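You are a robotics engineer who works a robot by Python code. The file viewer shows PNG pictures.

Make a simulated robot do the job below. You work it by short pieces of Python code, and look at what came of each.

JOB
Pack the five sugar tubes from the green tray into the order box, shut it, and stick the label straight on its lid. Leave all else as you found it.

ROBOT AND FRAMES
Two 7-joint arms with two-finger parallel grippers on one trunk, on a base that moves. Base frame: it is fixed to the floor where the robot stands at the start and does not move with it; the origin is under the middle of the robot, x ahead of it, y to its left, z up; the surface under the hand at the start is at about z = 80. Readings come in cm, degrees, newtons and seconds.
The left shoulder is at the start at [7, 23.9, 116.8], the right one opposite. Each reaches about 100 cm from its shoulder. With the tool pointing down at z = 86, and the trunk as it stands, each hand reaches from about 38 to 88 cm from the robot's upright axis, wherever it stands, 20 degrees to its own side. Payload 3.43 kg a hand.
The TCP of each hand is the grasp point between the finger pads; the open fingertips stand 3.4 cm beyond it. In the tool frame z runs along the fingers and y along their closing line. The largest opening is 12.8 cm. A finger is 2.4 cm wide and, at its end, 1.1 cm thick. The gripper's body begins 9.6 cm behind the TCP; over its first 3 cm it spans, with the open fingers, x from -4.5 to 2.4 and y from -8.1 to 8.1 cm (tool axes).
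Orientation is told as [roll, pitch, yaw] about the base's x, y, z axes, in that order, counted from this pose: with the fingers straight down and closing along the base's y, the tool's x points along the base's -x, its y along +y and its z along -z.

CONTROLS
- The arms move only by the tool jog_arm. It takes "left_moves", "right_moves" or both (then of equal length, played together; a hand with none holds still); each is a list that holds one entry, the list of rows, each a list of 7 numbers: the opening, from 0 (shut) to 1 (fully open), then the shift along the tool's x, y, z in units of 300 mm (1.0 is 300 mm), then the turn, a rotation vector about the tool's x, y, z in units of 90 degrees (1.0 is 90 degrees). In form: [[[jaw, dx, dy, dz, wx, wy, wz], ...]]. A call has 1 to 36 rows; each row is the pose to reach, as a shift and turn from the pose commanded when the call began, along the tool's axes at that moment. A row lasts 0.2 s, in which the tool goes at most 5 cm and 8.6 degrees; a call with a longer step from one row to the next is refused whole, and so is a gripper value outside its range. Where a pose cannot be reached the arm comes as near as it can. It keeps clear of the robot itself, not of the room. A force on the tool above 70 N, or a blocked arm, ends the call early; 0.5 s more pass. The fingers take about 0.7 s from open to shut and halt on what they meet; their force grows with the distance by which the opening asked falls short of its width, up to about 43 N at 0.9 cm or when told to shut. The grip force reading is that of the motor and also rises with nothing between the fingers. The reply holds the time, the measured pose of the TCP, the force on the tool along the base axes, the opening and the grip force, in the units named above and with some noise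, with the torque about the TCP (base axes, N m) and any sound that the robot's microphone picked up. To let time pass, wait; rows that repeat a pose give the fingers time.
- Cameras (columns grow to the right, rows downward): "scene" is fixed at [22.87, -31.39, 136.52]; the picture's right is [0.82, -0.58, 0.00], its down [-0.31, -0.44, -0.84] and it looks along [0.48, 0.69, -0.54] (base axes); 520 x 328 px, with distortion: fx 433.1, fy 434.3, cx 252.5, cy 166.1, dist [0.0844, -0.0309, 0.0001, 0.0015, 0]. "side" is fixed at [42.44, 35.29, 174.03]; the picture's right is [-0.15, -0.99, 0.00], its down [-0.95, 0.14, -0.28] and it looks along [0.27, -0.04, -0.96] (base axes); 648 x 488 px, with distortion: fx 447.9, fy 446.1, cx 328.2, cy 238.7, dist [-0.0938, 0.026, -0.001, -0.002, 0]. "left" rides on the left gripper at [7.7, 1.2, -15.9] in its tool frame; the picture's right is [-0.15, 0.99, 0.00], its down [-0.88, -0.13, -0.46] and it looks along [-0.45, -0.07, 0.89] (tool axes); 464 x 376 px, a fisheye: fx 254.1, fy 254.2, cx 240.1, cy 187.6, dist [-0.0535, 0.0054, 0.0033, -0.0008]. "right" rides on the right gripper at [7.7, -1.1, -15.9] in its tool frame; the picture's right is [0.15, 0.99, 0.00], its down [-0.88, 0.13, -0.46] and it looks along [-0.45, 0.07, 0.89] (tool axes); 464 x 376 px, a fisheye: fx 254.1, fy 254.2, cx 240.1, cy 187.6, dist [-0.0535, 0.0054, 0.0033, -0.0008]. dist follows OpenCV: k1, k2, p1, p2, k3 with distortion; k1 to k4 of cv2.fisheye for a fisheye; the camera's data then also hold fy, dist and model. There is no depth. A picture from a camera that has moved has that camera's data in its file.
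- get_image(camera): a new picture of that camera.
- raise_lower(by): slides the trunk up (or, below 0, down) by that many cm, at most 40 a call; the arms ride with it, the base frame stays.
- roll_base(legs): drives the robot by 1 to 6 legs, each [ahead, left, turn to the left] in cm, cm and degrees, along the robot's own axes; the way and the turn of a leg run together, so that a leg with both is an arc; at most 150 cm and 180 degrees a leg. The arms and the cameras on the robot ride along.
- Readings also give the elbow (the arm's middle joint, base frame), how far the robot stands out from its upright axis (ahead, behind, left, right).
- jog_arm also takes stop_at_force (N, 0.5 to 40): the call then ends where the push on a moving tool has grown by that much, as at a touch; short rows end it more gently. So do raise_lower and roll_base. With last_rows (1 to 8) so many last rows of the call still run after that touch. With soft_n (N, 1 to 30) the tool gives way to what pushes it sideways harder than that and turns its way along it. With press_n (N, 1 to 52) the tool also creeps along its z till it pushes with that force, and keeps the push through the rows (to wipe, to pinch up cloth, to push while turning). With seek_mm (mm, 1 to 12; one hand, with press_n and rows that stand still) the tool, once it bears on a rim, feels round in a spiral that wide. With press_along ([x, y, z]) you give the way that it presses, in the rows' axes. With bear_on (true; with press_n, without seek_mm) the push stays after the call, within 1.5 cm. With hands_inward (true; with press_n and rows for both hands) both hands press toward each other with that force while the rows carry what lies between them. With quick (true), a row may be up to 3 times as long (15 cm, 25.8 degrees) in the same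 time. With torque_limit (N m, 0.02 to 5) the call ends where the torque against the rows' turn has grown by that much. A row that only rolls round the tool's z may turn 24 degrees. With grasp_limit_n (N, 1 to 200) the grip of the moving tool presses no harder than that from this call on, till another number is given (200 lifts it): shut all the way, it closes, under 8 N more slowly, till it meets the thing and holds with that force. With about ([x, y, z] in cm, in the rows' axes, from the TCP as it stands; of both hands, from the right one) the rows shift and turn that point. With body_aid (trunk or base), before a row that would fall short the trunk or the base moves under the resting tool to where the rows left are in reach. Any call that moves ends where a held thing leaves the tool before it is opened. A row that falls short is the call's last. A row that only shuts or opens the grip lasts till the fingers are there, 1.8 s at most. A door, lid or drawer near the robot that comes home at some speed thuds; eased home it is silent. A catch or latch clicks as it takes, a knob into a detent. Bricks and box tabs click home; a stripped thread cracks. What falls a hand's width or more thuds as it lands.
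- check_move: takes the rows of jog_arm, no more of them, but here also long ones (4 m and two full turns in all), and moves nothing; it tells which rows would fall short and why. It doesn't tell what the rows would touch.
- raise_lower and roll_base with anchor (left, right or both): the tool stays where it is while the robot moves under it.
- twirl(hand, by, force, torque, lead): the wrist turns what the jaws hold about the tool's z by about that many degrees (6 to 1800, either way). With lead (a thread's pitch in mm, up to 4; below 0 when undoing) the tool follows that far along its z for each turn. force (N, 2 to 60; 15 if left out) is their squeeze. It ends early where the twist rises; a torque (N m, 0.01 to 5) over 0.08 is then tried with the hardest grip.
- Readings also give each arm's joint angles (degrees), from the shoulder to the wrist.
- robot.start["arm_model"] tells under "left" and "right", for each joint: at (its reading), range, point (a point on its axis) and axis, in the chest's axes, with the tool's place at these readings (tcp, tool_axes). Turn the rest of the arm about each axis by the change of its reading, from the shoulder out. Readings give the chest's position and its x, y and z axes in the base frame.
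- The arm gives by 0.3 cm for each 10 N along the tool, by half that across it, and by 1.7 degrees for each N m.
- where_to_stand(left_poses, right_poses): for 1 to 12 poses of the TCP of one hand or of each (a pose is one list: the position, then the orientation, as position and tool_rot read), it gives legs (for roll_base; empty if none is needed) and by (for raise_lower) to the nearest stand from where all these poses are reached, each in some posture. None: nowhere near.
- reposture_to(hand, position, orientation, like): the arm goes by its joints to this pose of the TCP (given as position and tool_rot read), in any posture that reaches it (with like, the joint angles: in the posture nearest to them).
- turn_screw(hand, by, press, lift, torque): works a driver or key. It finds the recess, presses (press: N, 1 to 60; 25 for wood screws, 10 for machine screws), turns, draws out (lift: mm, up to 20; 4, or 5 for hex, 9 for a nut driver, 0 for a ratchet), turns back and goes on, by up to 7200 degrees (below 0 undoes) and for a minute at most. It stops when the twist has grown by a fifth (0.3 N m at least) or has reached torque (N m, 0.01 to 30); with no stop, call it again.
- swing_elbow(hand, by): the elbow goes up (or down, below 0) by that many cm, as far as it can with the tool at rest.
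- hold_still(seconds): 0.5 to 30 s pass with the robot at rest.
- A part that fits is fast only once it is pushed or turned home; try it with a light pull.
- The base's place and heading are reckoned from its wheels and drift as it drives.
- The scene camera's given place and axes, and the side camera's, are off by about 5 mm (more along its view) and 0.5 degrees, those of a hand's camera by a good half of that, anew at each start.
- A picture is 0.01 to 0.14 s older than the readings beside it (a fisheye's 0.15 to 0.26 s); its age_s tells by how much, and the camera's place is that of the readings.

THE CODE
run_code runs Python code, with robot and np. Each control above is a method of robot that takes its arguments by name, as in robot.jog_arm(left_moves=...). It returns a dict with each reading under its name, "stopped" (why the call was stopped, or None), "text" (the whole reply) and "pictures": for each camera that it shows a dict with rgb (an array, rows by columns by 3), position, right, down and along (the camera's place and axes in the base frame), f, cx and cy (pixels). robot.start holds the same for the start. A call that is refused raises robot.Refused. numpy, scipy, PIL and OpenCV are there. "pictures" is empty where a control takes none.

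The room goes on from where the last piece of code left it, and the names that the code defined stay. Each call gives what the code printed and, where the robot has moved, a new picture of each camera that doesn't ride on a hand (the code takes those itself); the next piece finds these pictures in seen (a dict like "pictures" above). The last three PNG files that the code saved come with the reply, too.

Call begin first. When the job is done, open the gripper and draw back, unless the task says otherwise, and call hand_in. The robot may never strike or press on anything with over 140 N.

Request:
begin()

```text
The code runs in /workdir/runs/start0.
clock: 0.0
left_position: [48.73, 43.25, 97.6]
left_tool_rot: [0.0, 0.1, 0.0]
left_wrist_force: [-0.4, 1.1, 0.2]
left_ft_torque: [0.0, -0.01, 0.0]
left_gripper_width: 12.82
left_grasp_force: 0.1
left_joint angles: [-32.0, 122.2, 19.9, 117.8, 108.0, -64.0, 38.2]
left_elbow: [22.27, 59.42, 135.12]
right_position: [72.13, -2.55, 101.63]
right_tool_rot: [0.0, 0.0, -0.1]
right_wrist_force: [0.4, -0.3, 0.8]
right_ft_torque: [-0.01, 0.01, -0.01]
right_gripper_width: 12.81
right_grasp_force: 0.0
right_joint angles: [97.3, 9.8, -88.9, 63.6, -84.7, 95.1, -125.8]
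right_elbow: [49.53, -27.88, 122.44]
trunk travel left (down, up): [-64.8, 29.2]
robot x, y, heading: [-0.32, 0.11, -0.1]
stands out: [77.6, 29.9, 68.6, 35.2]
chest position: [0.45, 0.06, 116.68]
chest axes: [[1.0, 0.0, -0.0042], [0.0, 1.0, -0.0016], [0.0042, 0.0016, 1.0]]
at 0 s; pictures: scene, side
```

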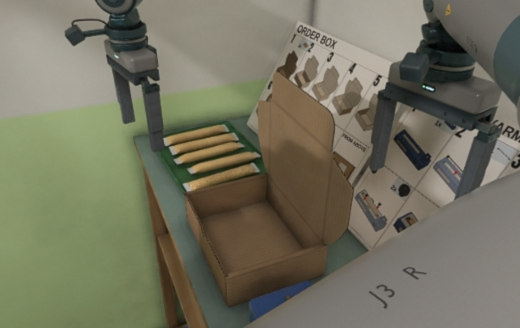

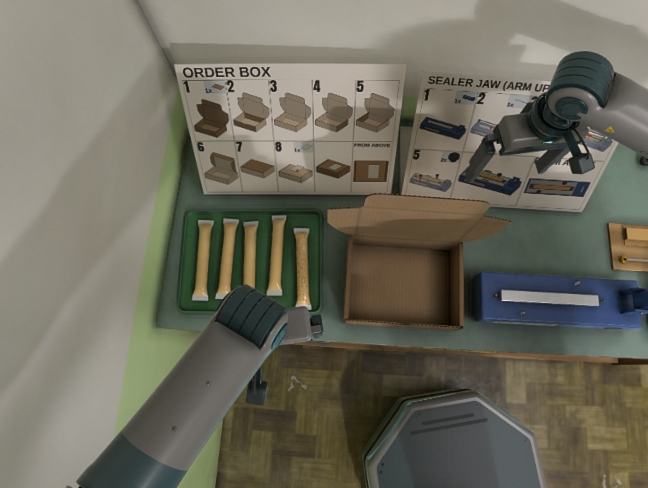

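```python
import cv2, json
from PIL import Image
print(robot.start.keys())
print(json.dumps(robot.start['arm_model'],default=lambda o:o.tolist())[:3000])
def sv(img,name,s=2):
    im=Image.fromarray(img); im=im.resize((int(im.width*s),int(im.height*s)),Image.LANCZOS); im.save(name)
P={}
for c in ['side','left','right']:
    r=robot.get_image(camera=c); P[c]=r['pictures'][c]
    print({k:v for k,v in P[c].items() if k!='rgb'})
    sv(P[c]['rgb'],c+'.png',2.5)
```

```text
dict_keys(['stopped', 'text', 'clock', 'left_position', 'left_tool_rot', 'left_wrist_force', 'left_ft_torque', 'left_gripper_width', 'left_grasp_force', 'left_joint angles', 'left_elbow', 'right_position', 'right_tool_rot', 'right_wrist_force', 'right_ft_torque', 'right_gripper_width', 'right_grasp_force', 'right_joint angles', 'right_elbow', 'trunk travel left (down, up)', 'robot x, y, heading', 'stands out', 'chest position', 'chest axes', 'pictures', 'arm_model'])
{"left": {"at": [-32.04, 122.25, 19.88, 117.82, 108.01, -63.97, 38.21], "range": [[-66.0, 170.0], [-23.0, 147.0], [-147.0, 147.0], [2.0, 144.0], [-164.0, 164.0], [-115.0, 115.0], [-172.0, 172.0]], "point": [[6.51, 16.14, 0.09], [6.51, 23.76, 0.1], [10.13, 34.61, 5.95], [21.66, 59.36, 18.77], [31.57, 55.55, 15.02], [47.81, 42.86, 5.07], [47.85, 42.88, -0.43]], "axis": [[0.0, -1.0, -0.0016], [0.8498, 0.0009, -0.527], [-0.2812, -0.845, -0.4549], [-0.1301, 0.5032, -0.8543], [-0.7096, 0.5545, 0.4347], [-0.6183, -0.7859, -0.0068], [-0.0079, -0.0024, 1.0]], "slides": [false, false, false, false, false, false, false], "tcp": [48.0, 42.92, -18.53], "tool_axes": [[-1.0, -0.0003, -0.0079], [-0.0003, 1.0, 0.0024], [0.0079, 0.0024, -1.0]]}, "right": {"at": [97.33, 9.77, -88.92, 63.64, -84.67, 95.12, -125.82], "range": [[-66.0, 170.0], [-23.0, 147.0], [-147.0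, 147.0], [2.0, 144.0], [-164.0, 164.0], [-115.0, 115.0], [-172.0, 172.0]], "point": [[6.51, -16.52, 0.04], [6.51, -24.13, 0.02], [19.07, -26.32, 1.69], [48.9, -28.19, 5.71], [57.79, -21.42, 7.06], [71.12, -2.94, 9.25], [71.16, -2.93, 3.75]], "axis": [[0.0, -1.0, -0.0016], [0.1317, 0.0016, -0.9913], [0.9769, -0.1699, 0.1295], [-0.1348, -0.0202, 0.9907], [0.5822, 0.8074, 0.0957], [-0.8109, 0.5852, -0.0047], [0.0076, 0.0025, -1.0]], "slides": [false, false, false, false, false, false, false], "tcp": [71.3, -2.88, -14.35], "tool_axes": [[-1.0, 0.0, -0.0076], [-0.0001, 1.0, 0.0025], [0.0076, 0.0025, -1.0]]}}
{'position': array([ 42.44,  35.29, 174.03]), 'right': array([-0.1485, -0.9889,  0.    ]), 'down': array([-0.9504,  0.1427, -0.2765]), 'along': array([ 0.2734, -0.0411, -0.961 ]), 'f': 447.9, 'cx': 328.2, 'cy': 238.7, 'fy': 446.1, 'dist': array([-0.0938,  0.026 , -0.001 , -0.002 ,  0.    ]), 'model': 'radial', 'age_s': 0.104}
{'position': array([ 41.02,  44.47, 113.58]), 'right': array([ 0.1443,  0.9896, -0.0016]), 'down': array([ 0.8815, -0.1278,  0.4545]), 'along': array([ 0.4495, -0.0669, -0.8908]), 'f': 254.1, 'cx': 240.1, 'cy': 187.6, 'fy': 254.2, 'dist': array([-0.0535,  0.0054,  0.0033, -0.0008]), 'model': 'fisheye', 'age_s': 0.203}
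{'position': array([ 64.48,  -3.75, 117.64]), 'right': array([-0.1465,  0.9892, -0.002 ]), 'down': array([0.8803, 0.1313, 0.4559]), 'along': array([ 0.4513,  0.065 , -0.89  ]), 'f': 254.1, 'cx': 240.1, 'cy': 187.6, 'fy': 254.2, 'dist': array([-0.0535,  0.0054,  0.0033, -0.0008]), 'model': 'fisheye', 'age_s': 0.177}
at 0 s; pictures: side.png, left.png, right.png
```

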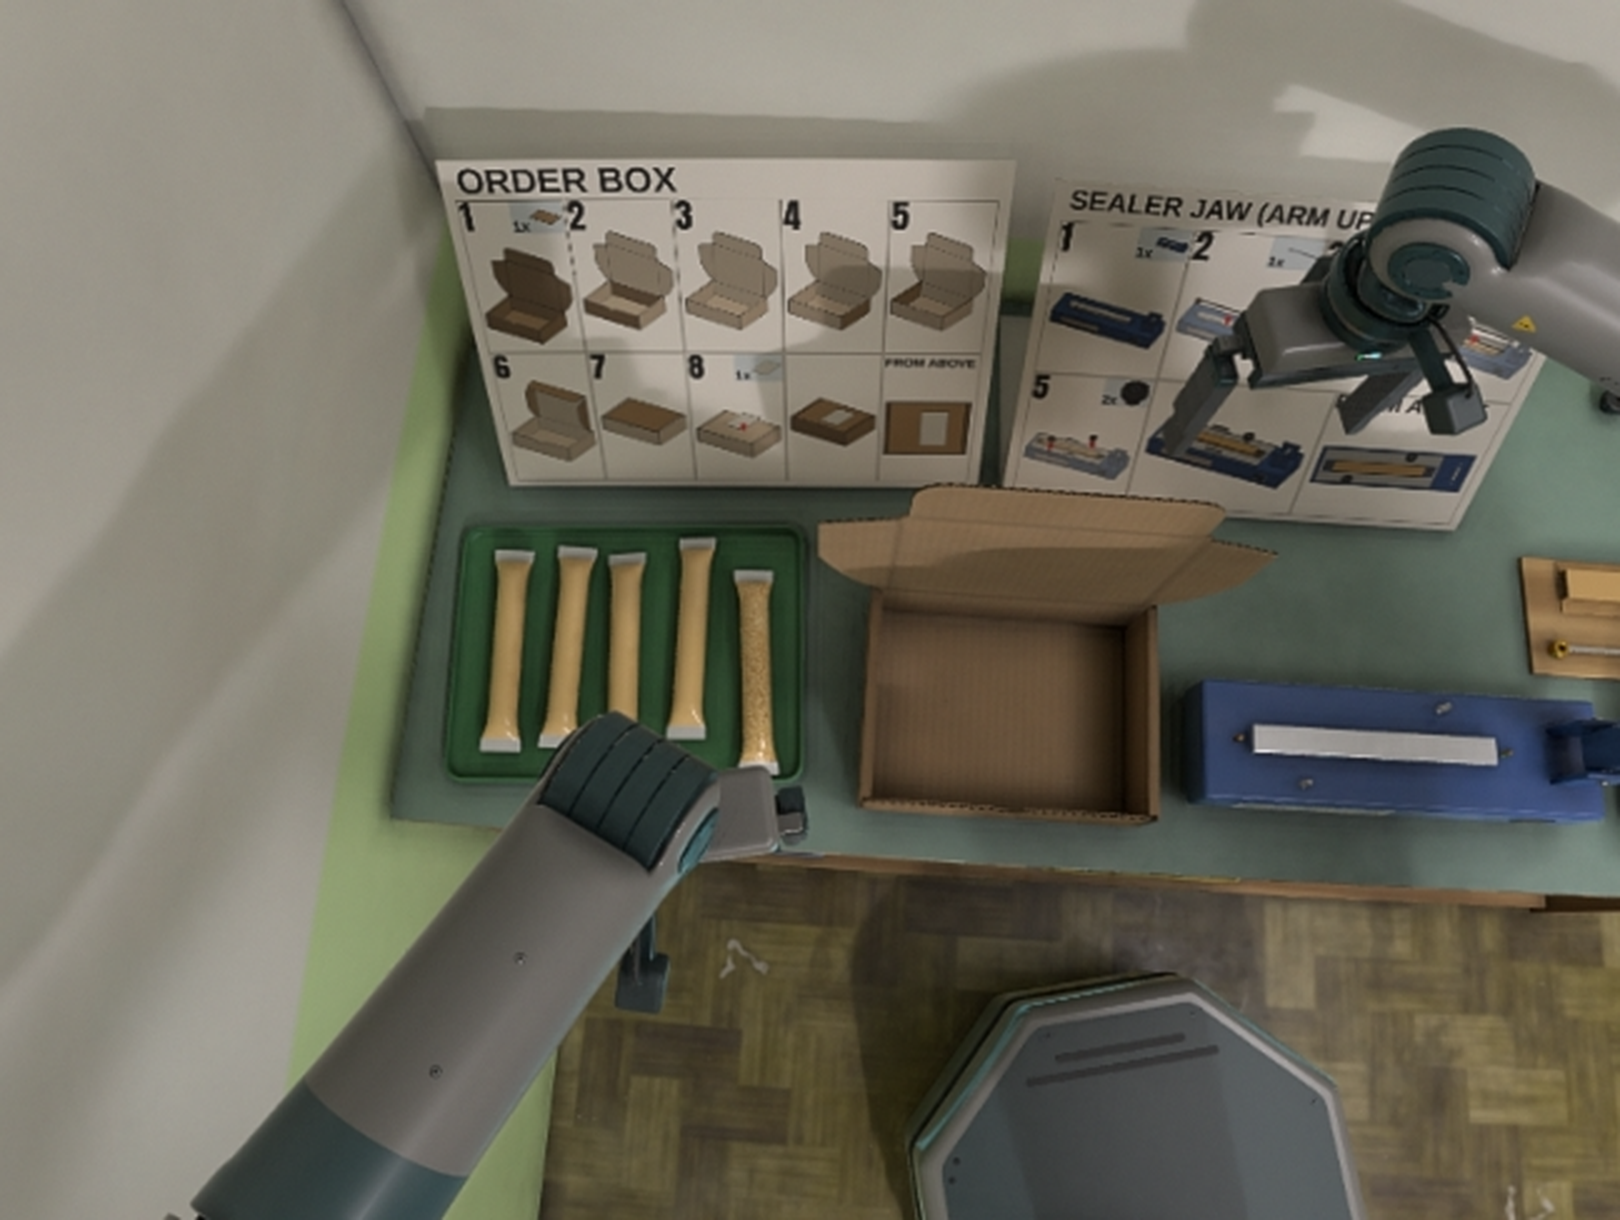

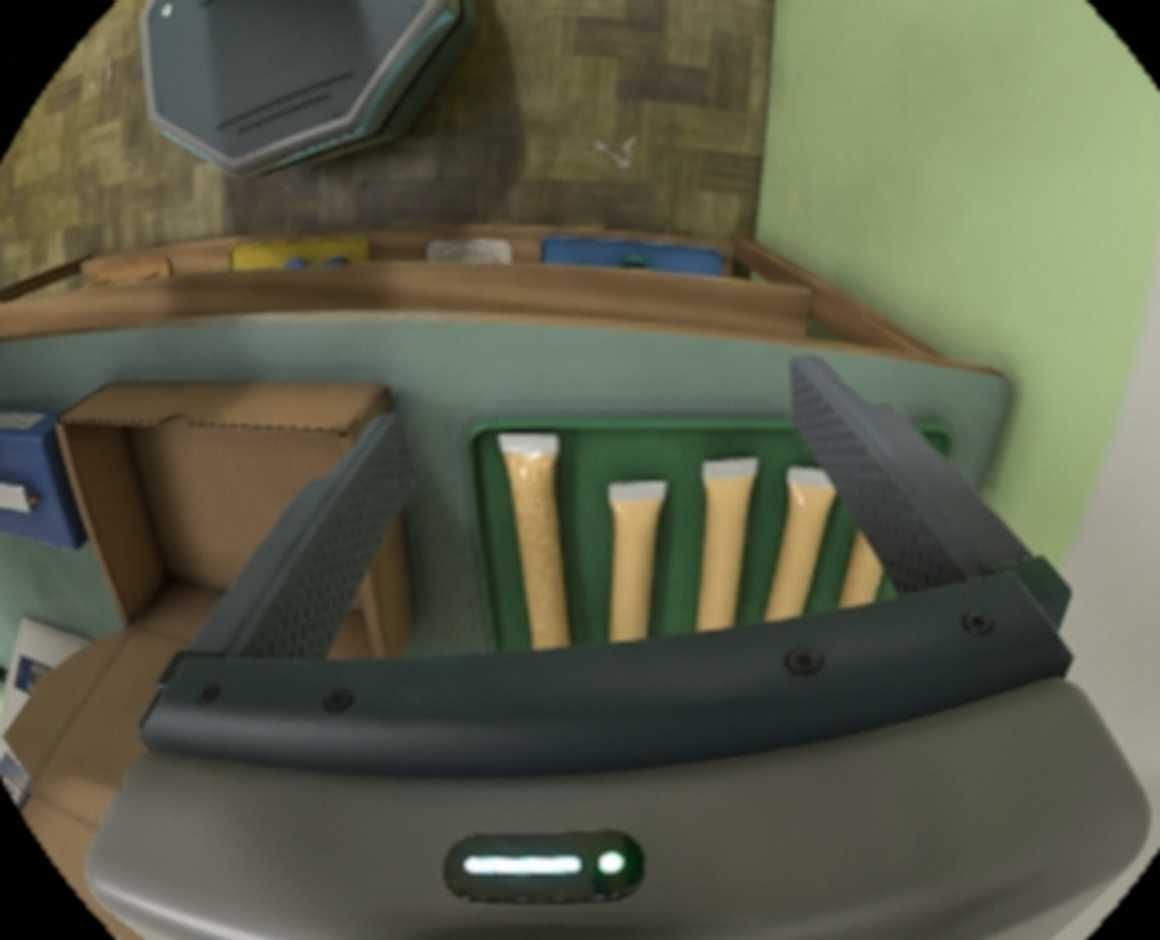

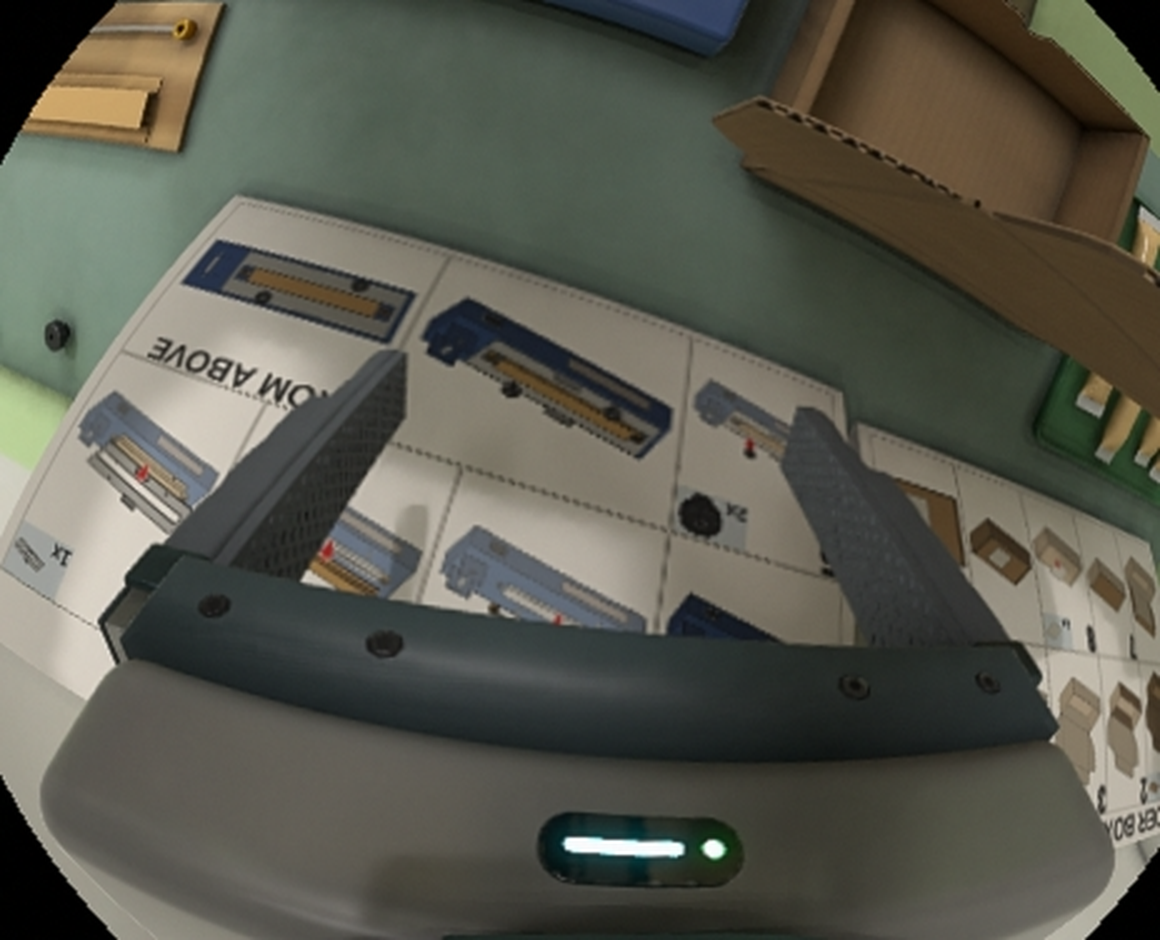

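```python
from scipy.spatial.transform import Rotation as Rot, Slerp
R0=np.diag([-1.,1,-1])
def Rof(rpy): return Rot.from_euler('xyz',rpy,degrees=True).as_matrix()@R0
def rpyof(R): return Rot.from_matrix(R@R0).as_euler('xyz',degrees=True)
def ray(c,u,v):
    K=np.array([[c['f'],0,c['cx']],[0,c.get('fy',c['f']),c['cy']],[0,0,1.]])
    p=np.array([[[u,v]]],float)
    if c.get('model')=='fisheye': q=cv2.fisheye.undistortPoints(p,K,np.array(c['dist'],float))[0,0]
    else: q=cv2.undistortPoints(p,K,np.array(c['dist'],float))[0,0]
    d=q[0]*np.array(c['right'])+q[1]*np.array(c['down'])+np.array(c['along'])
    return np.array(c['position'],float),d/np.linalg.norm(d)
def atz(c,u,v,z):
    o,d=ray(c,u,v); return o+d*(z-o[2])/d[2]
def proj(c,X):
    X=np.atleast_2d(np.array(X,float))-np.array(c['position'])
    M=np.array([c['right'],c['down'],c['along']]); Xc=X@M.T
    K=np.array([[c['f'],0,c['cx']],[0,c.get('fy',c['f']),c['cy']],[0,0,1.]])
    if c.get('model')=='fisheye': p=cv2.fisheye.projectPoints(Xc[None],np.zeros(3),np.zeros(3),K,np.array(c['dist'],float))[0][0]
    else: p=cv2.projectPoints(Xc,np.zeros(3),np.zeros(3),K,np.array(c['dist'],float))[0][:,0]
    return p
def tri(*obs):
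    A=np.zeros((3,3));b=np.zeros(3);rs=[]
    for c,u,v in obs:
        o,d=ray(c,u,v);M=np.eye(3)-np.outer(d,d);A+=M;b+=M@o;rs.append((o,M))
    X=np.linalg.solve(A,b); return X,[round(float(np.linalg.norm(M@(X-o))),2) for o,M in rs]
S={}
def upd(r):
    for k,v in r.items():
        if k not in('pictures','text'): S[k]=v
    return r
upd(robot.start)
def pic(cam):
    r=upd(robot.get_image(camera=cam)); return r['pictures'][cam]
def crop(c,box,name,s=4,grid=None,gamma=1.0):
    img=c['rgb'] if isinstance(c,dict) else c
    x0,y0,x1,y1=box
    a=img[y0:y1,x0:x1]
    if gamma!=1.0: a=(255*(a/255.)**gamma).astype(np.uint8)
    a=cv2.resize(a,None,fx=s,fy=s,interpolation=cv2.INTER_CUBIC)
    if grid:
        a=a.copy()
        for x in range((x0//grid+1)*grid,x1,grid):
            X=int((x-x0+.5)*s); cv2.line(a,(X,0),(X,8),(255,255,0),1); cv2.putText(a,str(x),(X-12,20),0,.4,(255,255,0),1)
        for y in range((y0//grid+1)*grid,y1,grid):
            Y=int((y-y0+.5)*s); cv2.line(a,(0,Y),(8,Y),(255,255,0),1); cv2.putText(a,str(y),(10,Y+4),0,.4,(255,255,0),1)
    Image.fromarray(a).save(name)
def pose(h): return np.array(S[h+'_position'],float),Rof(S[h+'_tool_rot'])
def st(h=None):
    for k in (['left','right'] if h is None else [h]):
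        print(k,'pos',S[k+'_position'],'rot',S[k+'_tool_rot'],'F',S[k+'_wrist_force'],'w',S[k+'_gripper_width'],'gf',S[k+'_grasp_force'],'elb',S[k+'_elbow'],'J',S[k+'_joint angles'])
    print('t',S['clock'],'stopped',S['stopped'])
JAW={'left':1.0,'right':1.0}
def mkrows(h,wps,jaw=None,step=3.5,astep=7.0):
    # wps: list of (pos,R) or (pos,R,jaw)
    p0,Rs=pose(h); rows=[]; pp,Rp=p0,Rs; j=JAW[h] if jaw is None else jaw
    for w in wps:
        p=np.array(w[0],float); R=w[1] if w[1] is not None else Rp
        if np.array(R).shape==(3,): R=Rof(R)
        if len(w)>2: j=w[2]
        rv=Rot.from_matrix(Rp.T@R).as_rotvec()
        n=max(1,int(np.ceil(max(np.linalg.norm(p-pp)/step,np.degrees(np.linalg.norm(rv))/astep))))
        for i in range(1,n+1):
            q=pp+(p-pp)*i/n; Q=Rp@Rot.from_rotvec(rv*i/n).as_matrix()
            rows.append([float(j)]+list(map(float,Rs.T@(q-p0)/30))+list(map(float,np.degrees(Rot.from_matrix(Rs.T@Q).as_rotvec())/90)))
        pp,Rp=p,R
    return rows,j
def path(h,wps,jaw=None,step=3.5,astep=7.0,hold=0,quiet=False,**kw):
    rows,j=mkrows(h,wps,jaw,step,astep); rows+= [rows[-1]]*hold
    assert len(rows)<=36,len(rows)
    r=upd(robot.jog_arm(**{h+'_moves':[rows]},**kw)); JAW[h]=j
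    if not quiet: st(h)
    extra=[l for l in r['text'].split('\n') if any(s in l.lower() for s in('sound','heard','short','click','thud','microph'))]
    if extra: print(extra)
    return r
def go(h,p,R=None,**kw): return path(h,[(p,R)],**kw)
def chk(h,wps,**kw):
    rows,j=mkrows(h,wps,step=kw.get('step',8),astep=kw.get('astep',20))
    r=robot.check_move(**{h+'_moves':[rows]}); print(r['text'])
crop(P['side'],(170,55,415,200),'card.png',6)
print(r['text'])
for n,(u,v) in dict(tableFL=(157,327),tableFR=(640,357),boxFL=(345,322),boxFR=(463,328)).items(): print(n,atz(P['side'],u,v,80))
```

```text
taken
tableFL [55.35947173 69.63165934 80.        ]
tableFR [ 33.18917211 -30.65127088  80.        ]
boxFL [50.75785505 30.49454299 80.        ]
boxFR [45.67595242  6.24764602 80.        ]
at 0 s; pictures: card.png
```

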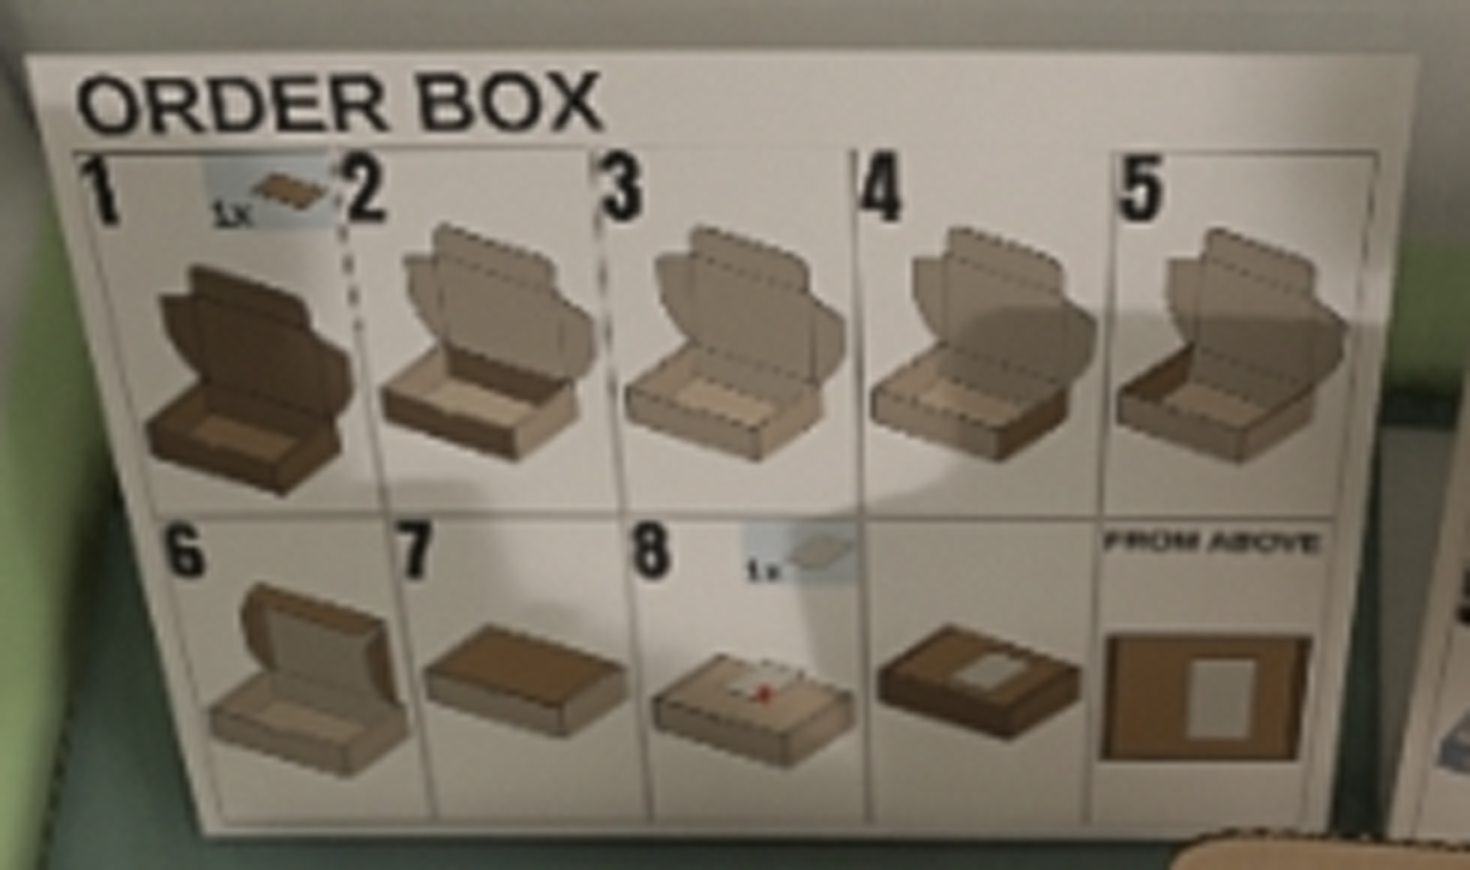

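```python
path('right',[([68,-5,112],[0,0,0]),([42,-35,116],[0,10,-12])])
c=pic('right'); sv(c['rgb'],'right.png',2.5); C1=c
```

```text
right pos [41.93, -34.96, 116.09] rot [0.0, 10.1, -11.7] F [0.9, 0.8, 0.4] w 12.81 gf 0.1 elb [26.0, -61.14, 127.71] J [119.8, 63.6, -89.1, 116.9, -54.9, 111.1, -107.5]
t 4.5 stopped None
at 5 s; pictures: scene, side, right.png
```

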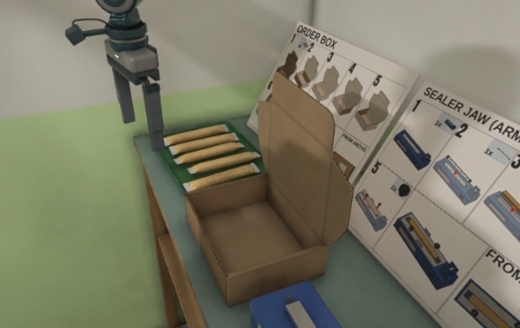

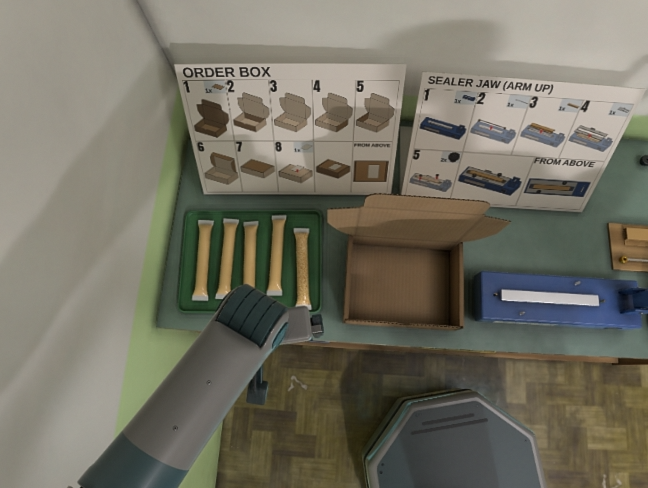

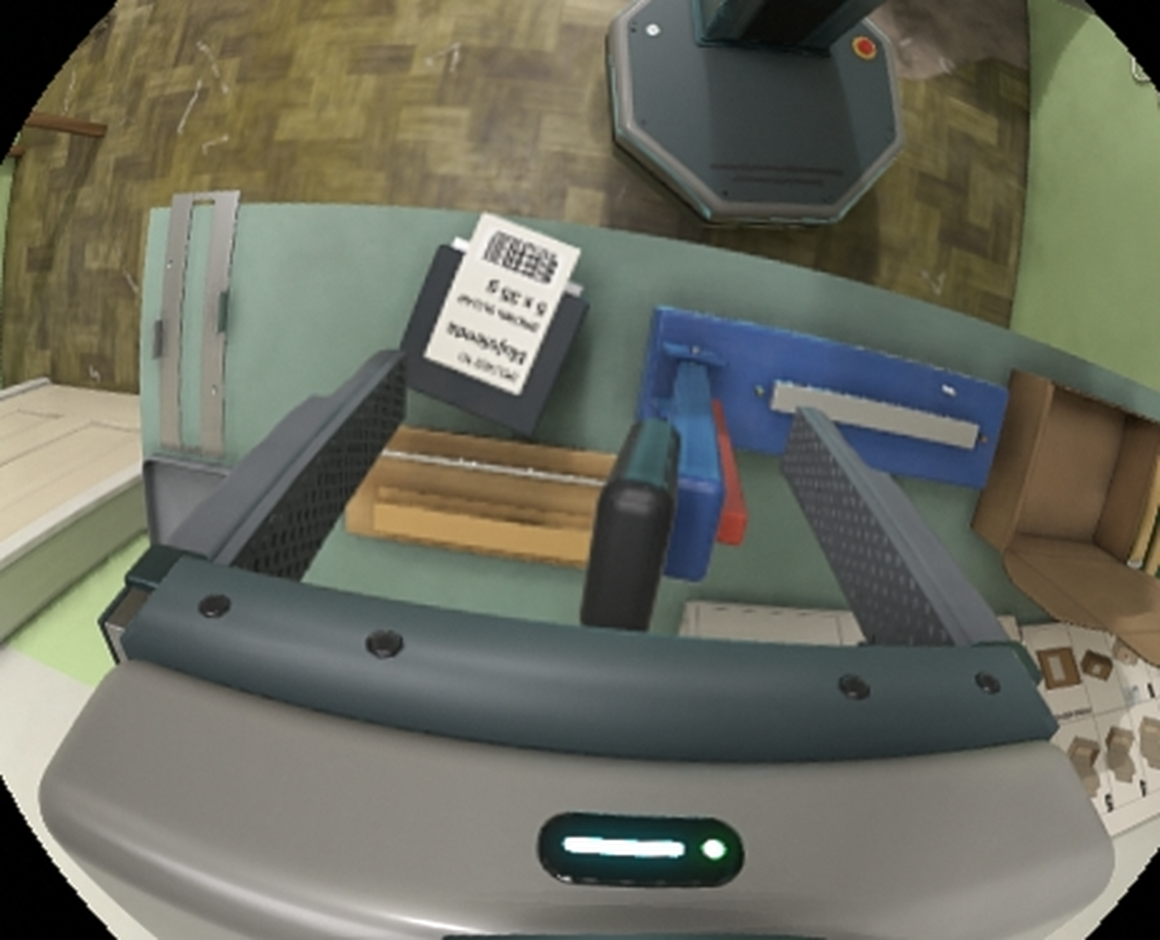

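```python
go('right',[40,-35,126],[0,10,-12])
go('right',[32,-50,122],[0,10,-12])
c=pic('right'); sv(c['rgb'],'right.png',2.5); C2=c
```

```text
right pos [40.05, -35.16, 126.03] rot [0.2, 10.1, -12.2] F [0.6, -0.2, -0.5] w 12.81 gf 0.0 elb [23.07, -58.94, 135.22] J [140.9, 59.2, -102.3, 108.2, -44.5, 115.1, -110.7]
t 5.7 stopped None
right pos [34.99, -44.78, 123.38] rot [-0.1, 9.9, -12.2] F [0.6, 0.3, 0.0] w 12.81 gf 0.0 elb [12.73, -62.85, 133.66] J [169.5, 68.5, -135.8, 112.2, -47.8, 115.5, -125.9]
t 7.0 stopped None
['right hand out of reach, approached as far as the arm can: row 4 (row 4: joint 1, 6 at its end (1 is at the shoulder); short by 2.9 cm and 0.0 degrees)']
at 7 s; pictures: scene, side, right.png
```

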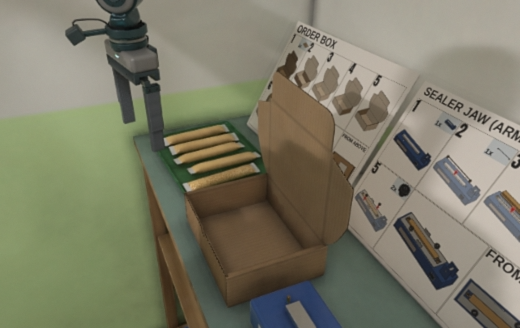

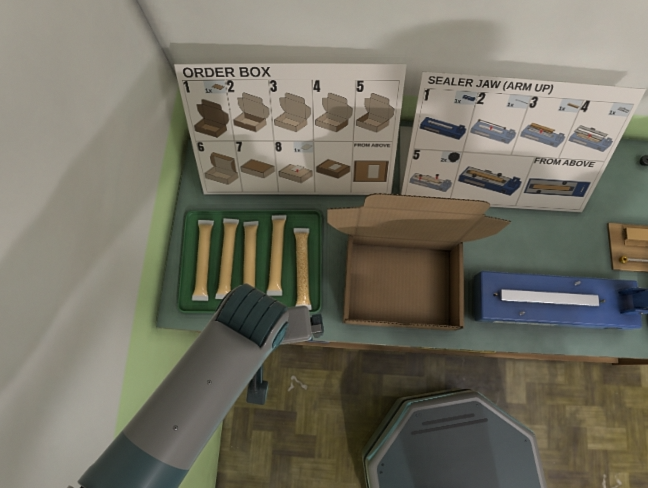

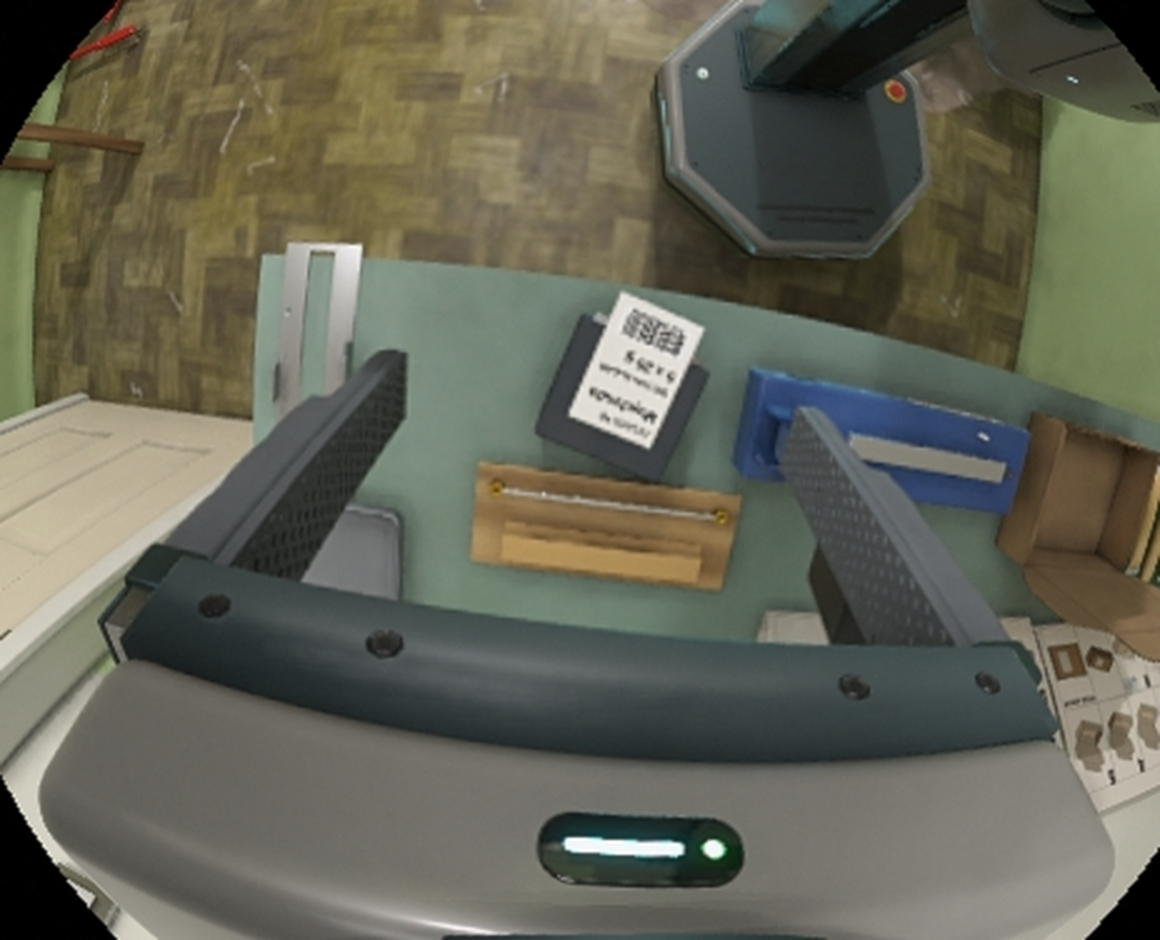

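```python
def q(X,Y,s=2.5,o=(0,0)): return ((X+.5)/s-.5+o[0],(Y+.5)/s-.5+o[1])
for n,a,b in [('L1',(484,212),(621,291)),('L2',(581,249),(705,328)),('L3',(518,394),(648,449)),('L4',(424,355),(567,414)),('dispA',(530,433),(660,481)),('dispB',(589,297),(708,371)),('sealer corner',(658,307),(752,369)),('handle top',(585,622),(812,575)),('tblcorner',(150,209),(262,255))]:
    print(n,tri((C1,*q(*a)),(C2,*q(*b))))
crop(C1,(140,70,320,260),'a.png',6)
```

```text
L1 (array([ 31.26957669, -42.00790622,  86.70861255]), [0.02, 0.02])
L2 (array([ 34.74448506, -35.13959898,  87.45406825]), [0.01, 0.01])
L3 (array([ 45.10843139, -40.4961086 ,  86.98350616]), [0.02, 0.02])
L4 (array([ 41.50597601, -47.33212127,  86.97755807]), [0.02, 0.02])
dispA (array([ 47.79182822, -39.70448086,  88.19110871]), [0.04, 0.04])
dispB (array([ 38.41118315, -34.87186809,  87.02617113]), [0.14, 0.14])
sealer corner (array([ 39.71126951, -29.01170143,  79.42642158]), [0.04, 0.04])
handle top (array([ 44.22429469, -35.78014846, 117.89381678]), [1.65, 1.65])
tblcorner (array([ 22.92315964, -78.30170425,  80.15729033]), [0.05, 0.05])
at 7 s; pictures: a.png
```

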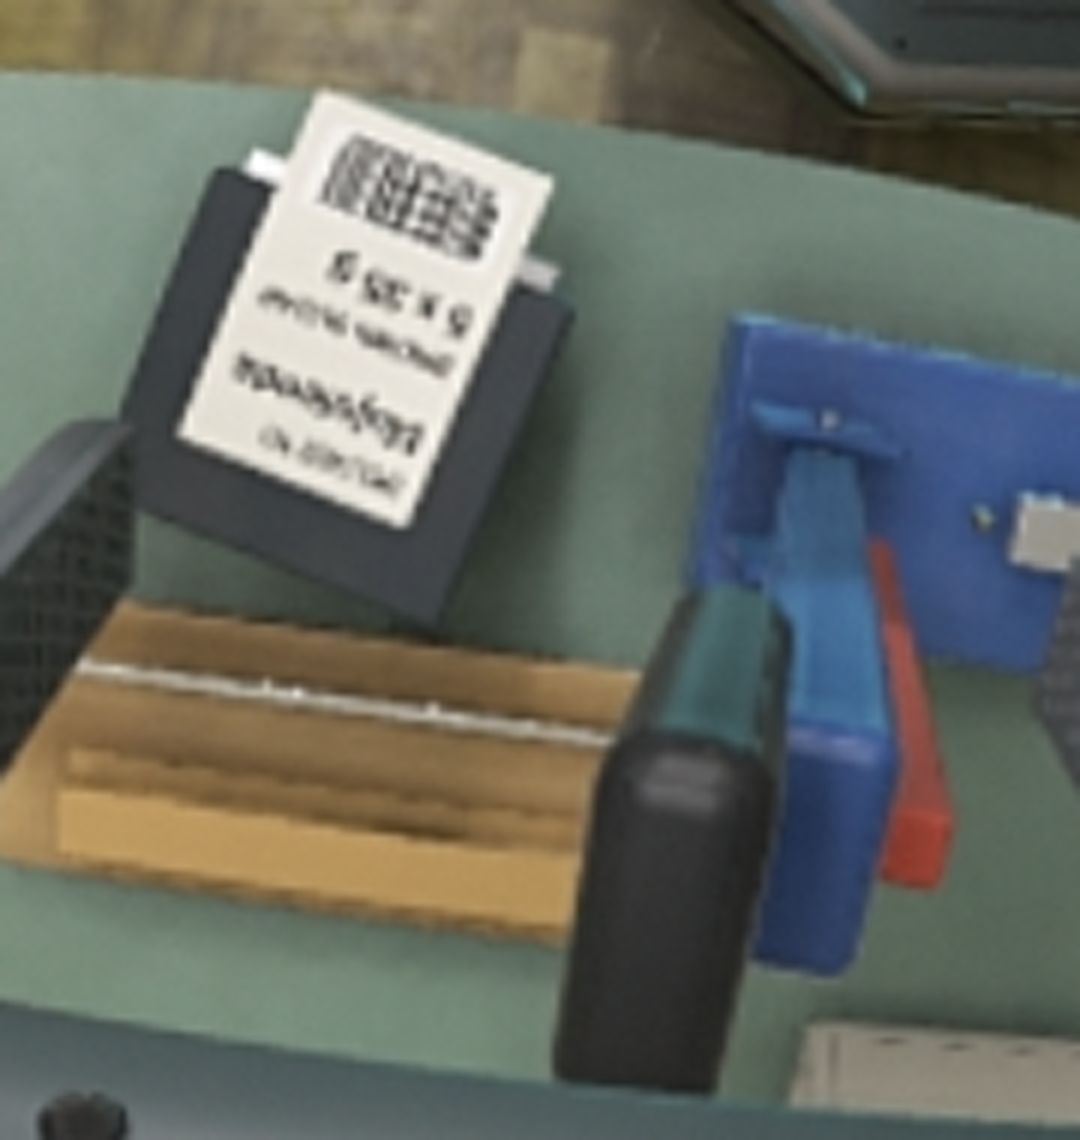

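```python
def avgpic(cam,n=4):
    cs=[pic(cam) for i in range(n)]; c=dict(cs[-1]); c['rgb']=np.mean([x['rgb'] for x in cs],0).astype(np.uint8); return c
A=avgpic('scene');B=avgpic('side')
crop(A,(150,55,370,315),'a.png',5,grid=20,gamma=.7)
crop(B,(315,180,520,340),'b.png',6,grid=20,gamma=.7)
for u,v in [(218,485),(220,400)]: print(atz(B,u,v,0))
```

```text
[ 6.37930965 80.57647471  0.        ]
[35.89358196 76.89590227  0.        ]
at 7 s; pictures: a.png, b.png
```

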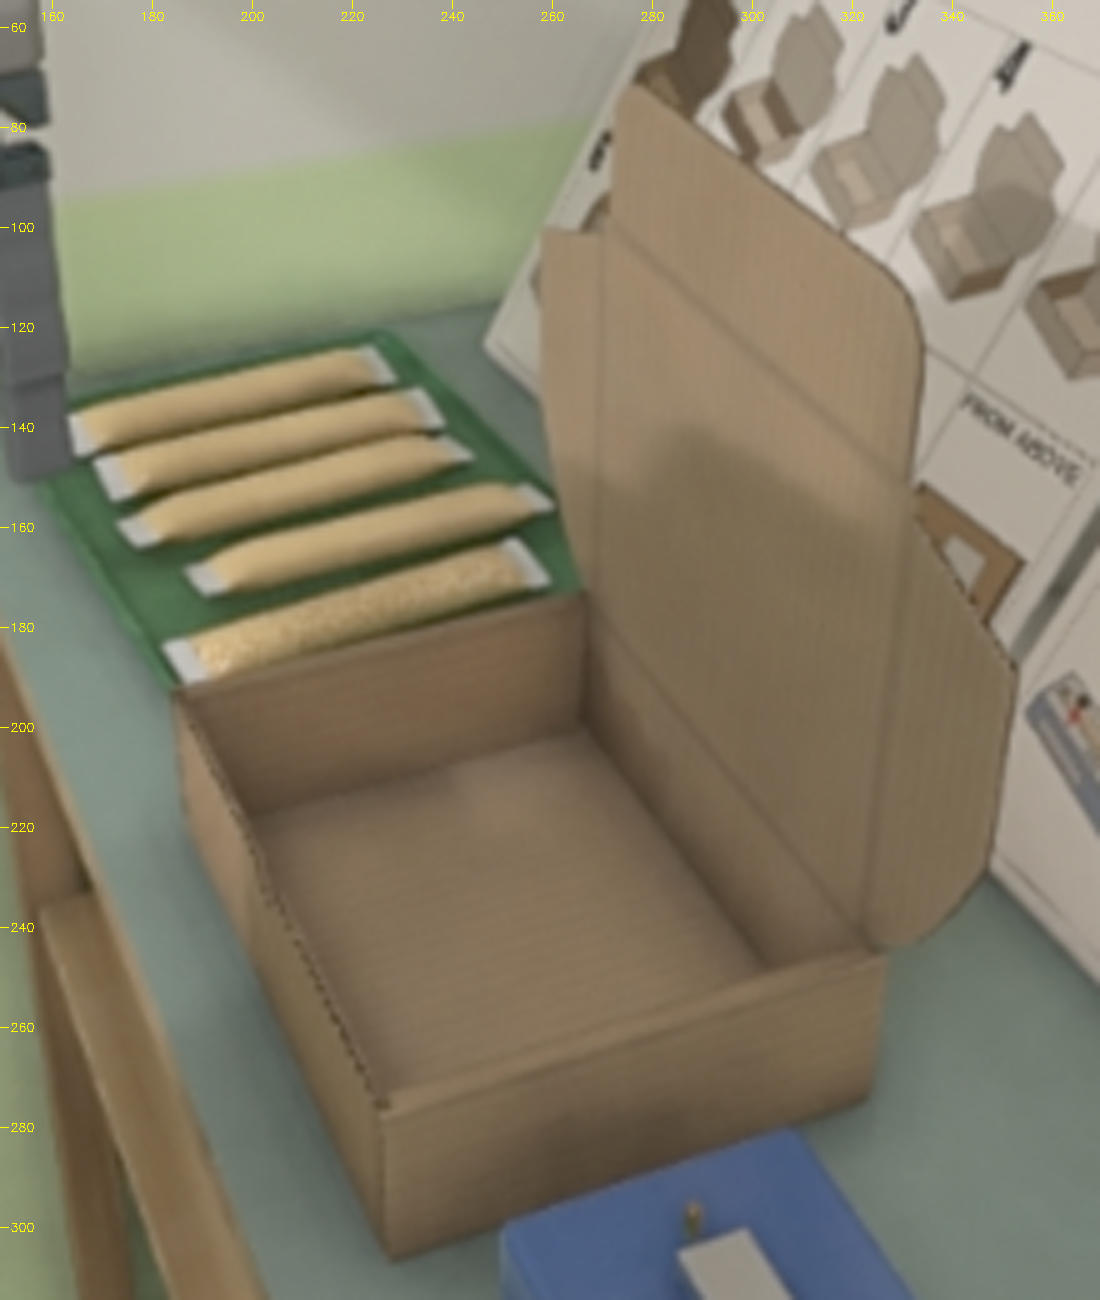

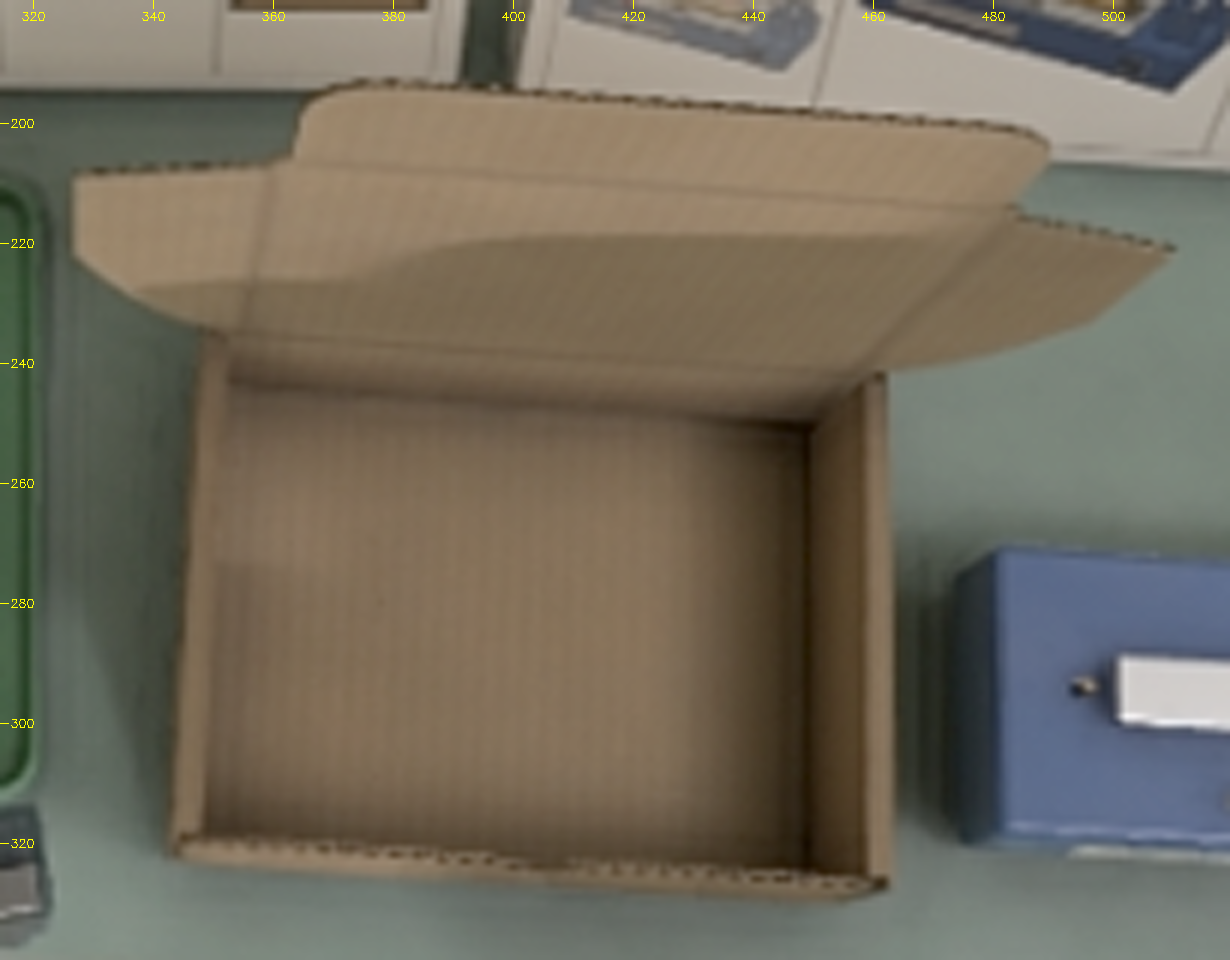

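```python
qa=lambda X,Y:q(X,Y,5,(150,55)); qb=lambda X,Y:q(X,Y,6,(315,180))
pts={'FL':((175,693),(172,835)),'FR':((386,1108),(888,886)),'BR':((884,953),(886,373)),'BL':((580,592),(207,330)),
'lidTL':((608,225),(293,162)),'lidTR':((912,488),(1013,208)),'wingR_tip':((1017,665),(1175,247)),'wingL_tip':((541,231),(75,176)),
'wingR_2':((988,872),(1092,323)),'flapL':((640,85),(365,82)),'flapR':((890,270),(1010,127)),'floorBL':((583,730),(230,385))}
BX={}
for n,(a,b) in pts.items():
    X,e=tri((A,*qa(*a)),(B,*qb(*b))); BX[n]=X; print(n,X.round(2),e)
print(atz(A,*qa(392,1260),80),atz(A,*qa(868,1098),80))
crop(B,(170,200,335,320),'b.png',7,grid=20,gamma=.8)
```

```text
FL [50.89 31.06 86.83] [0.07, 0.07]
FR [45.87  8.4  87.2 ] [0.31, 0.31]
BR [62.65  4.6  87.28] [0.25, 0.25]
BL [67.45 27.23 87.17] [0.07, 0.07]
lidTL [ 67.11  25.62 104.04] [0.11, 0.11]
lidTR [ 62.88   5.85 104.15] [0.23, 0.23]
wingR_tip [ 61.77   0.31 101.63] [0.25, 0.25]
wingL_tip [ 68.51  31.55 101.27] [0.04, 0.04]
wingR_2 [61.64  0.16 94.39] [0.28, 0.28]
flapL [ 67.09  24.14 109.68] [0.18, 0.18]
flapR [ 63.27   7.91 110.12] [0.17, 0.17]
floorBL [67.02 26.2  80.96] [0.02, 0.02]
[46.3500149   8.65589691 80.        ] [63.44312926  4.95654712 80.        ]
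at 7 s; pictures: b.png
```

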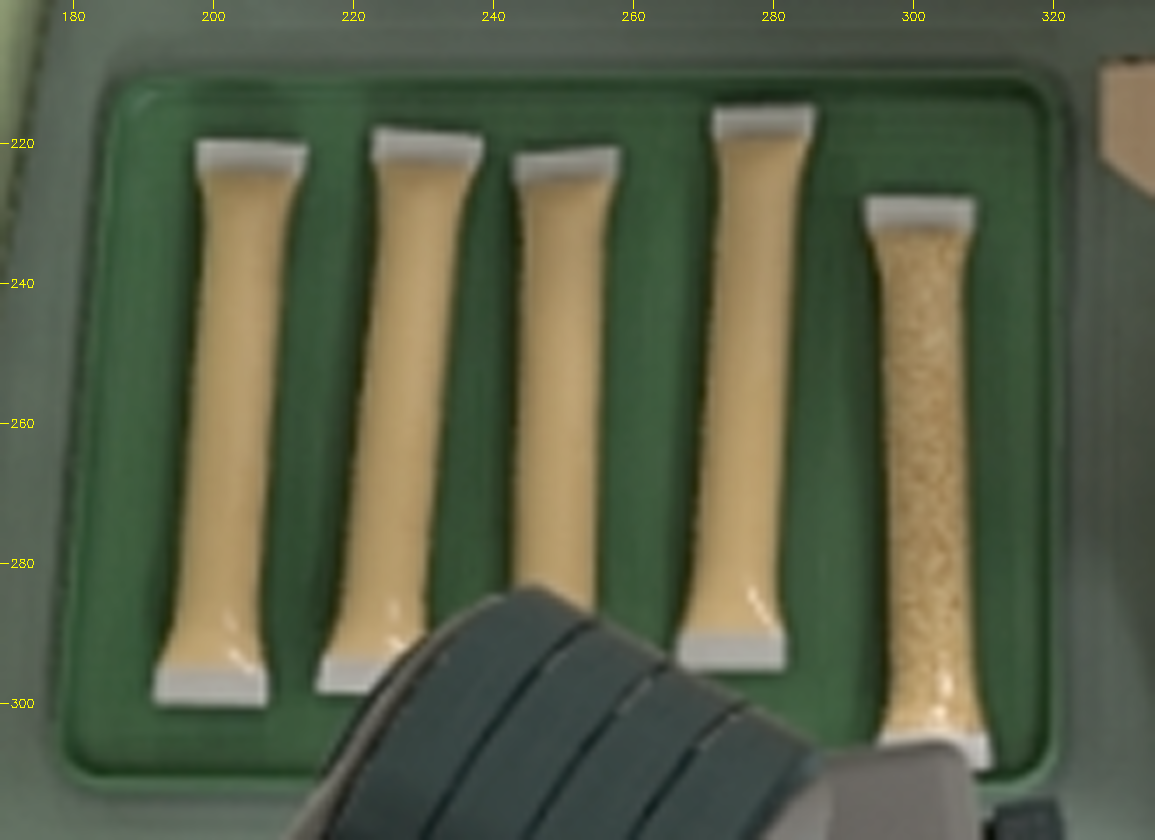

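```python
qc=lambda X,Y:q(X,Y,7,(170,200))
T={}
for n,(fa,fb,na,nb) in {1:((530,562),(920,198),(180,665),(937,768)),2:((540,498),(763,107),(198,580),(730,668)),3:((457,447),(567,152),None,None),4:((432,408),(429,132),(105,479),(372,693)),5:((385,365),(252,143),(72,437),(210,704))}.items():
    print(n,tri((A,*qa(*fa)),(B,*qc(*fb))), tri((A,*qa(*na)),(B,*qc(*nb))) if na else None)
TH=-12.5
U=np.array([np.cos(np.radians(TH)),np.sin(np.radians(TH)),0]);V=np.array([-U[1],U[0],0]);Z=np.array([0,0,1.])
go('left',[62,45,102],[0,12,TH])
c=pic('left'); sv(c['rgb'],'left.png',2.5); L1=c
```

```text
1 (array([71.90679386, 36.79445784, 81.91728408]), [0.02, 0.02]) (array([54.53853448, 38.55900077, 82.19648125]), [0.15, 0.15])
2 (array([75.6345625 , 41.22174979, 81.84935907]), [0.0, 0.0]) (array([58.40971019, 44.21591371, 82.00460021]), [0.16, 0.16])
3 (array([74.98715311, 47.409292  , 82.00248351]), [0.03, 0.03]) None
4 (array([76.29056906, 51.62676036, 81.91569072]), [0.05, 0.05]) (array([59.11668261, 54.86377151, 81.92701027]), [0.06, 0.06])
5 (array([76.83928394, 57.14654526, 81.85040654]), [0.0, 0.0]) (array([59.5657201 , 59.68053868, 81.86740313]), [0.14, 0.14])
left pos [61.65, 45.11, 102.11] rot [0.5, 11.7, -12.5] F [0.0, 0.0, -0.7] w 12.82 gf 0.0 elb [34.18, 51.18, 135.54] J [-50.8, 138.5, 31.9, 80.5, 125.7, -81.0, 4.8]
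t 9.0 stopped None
at 9 s; pictures: scene, side, left.png
```

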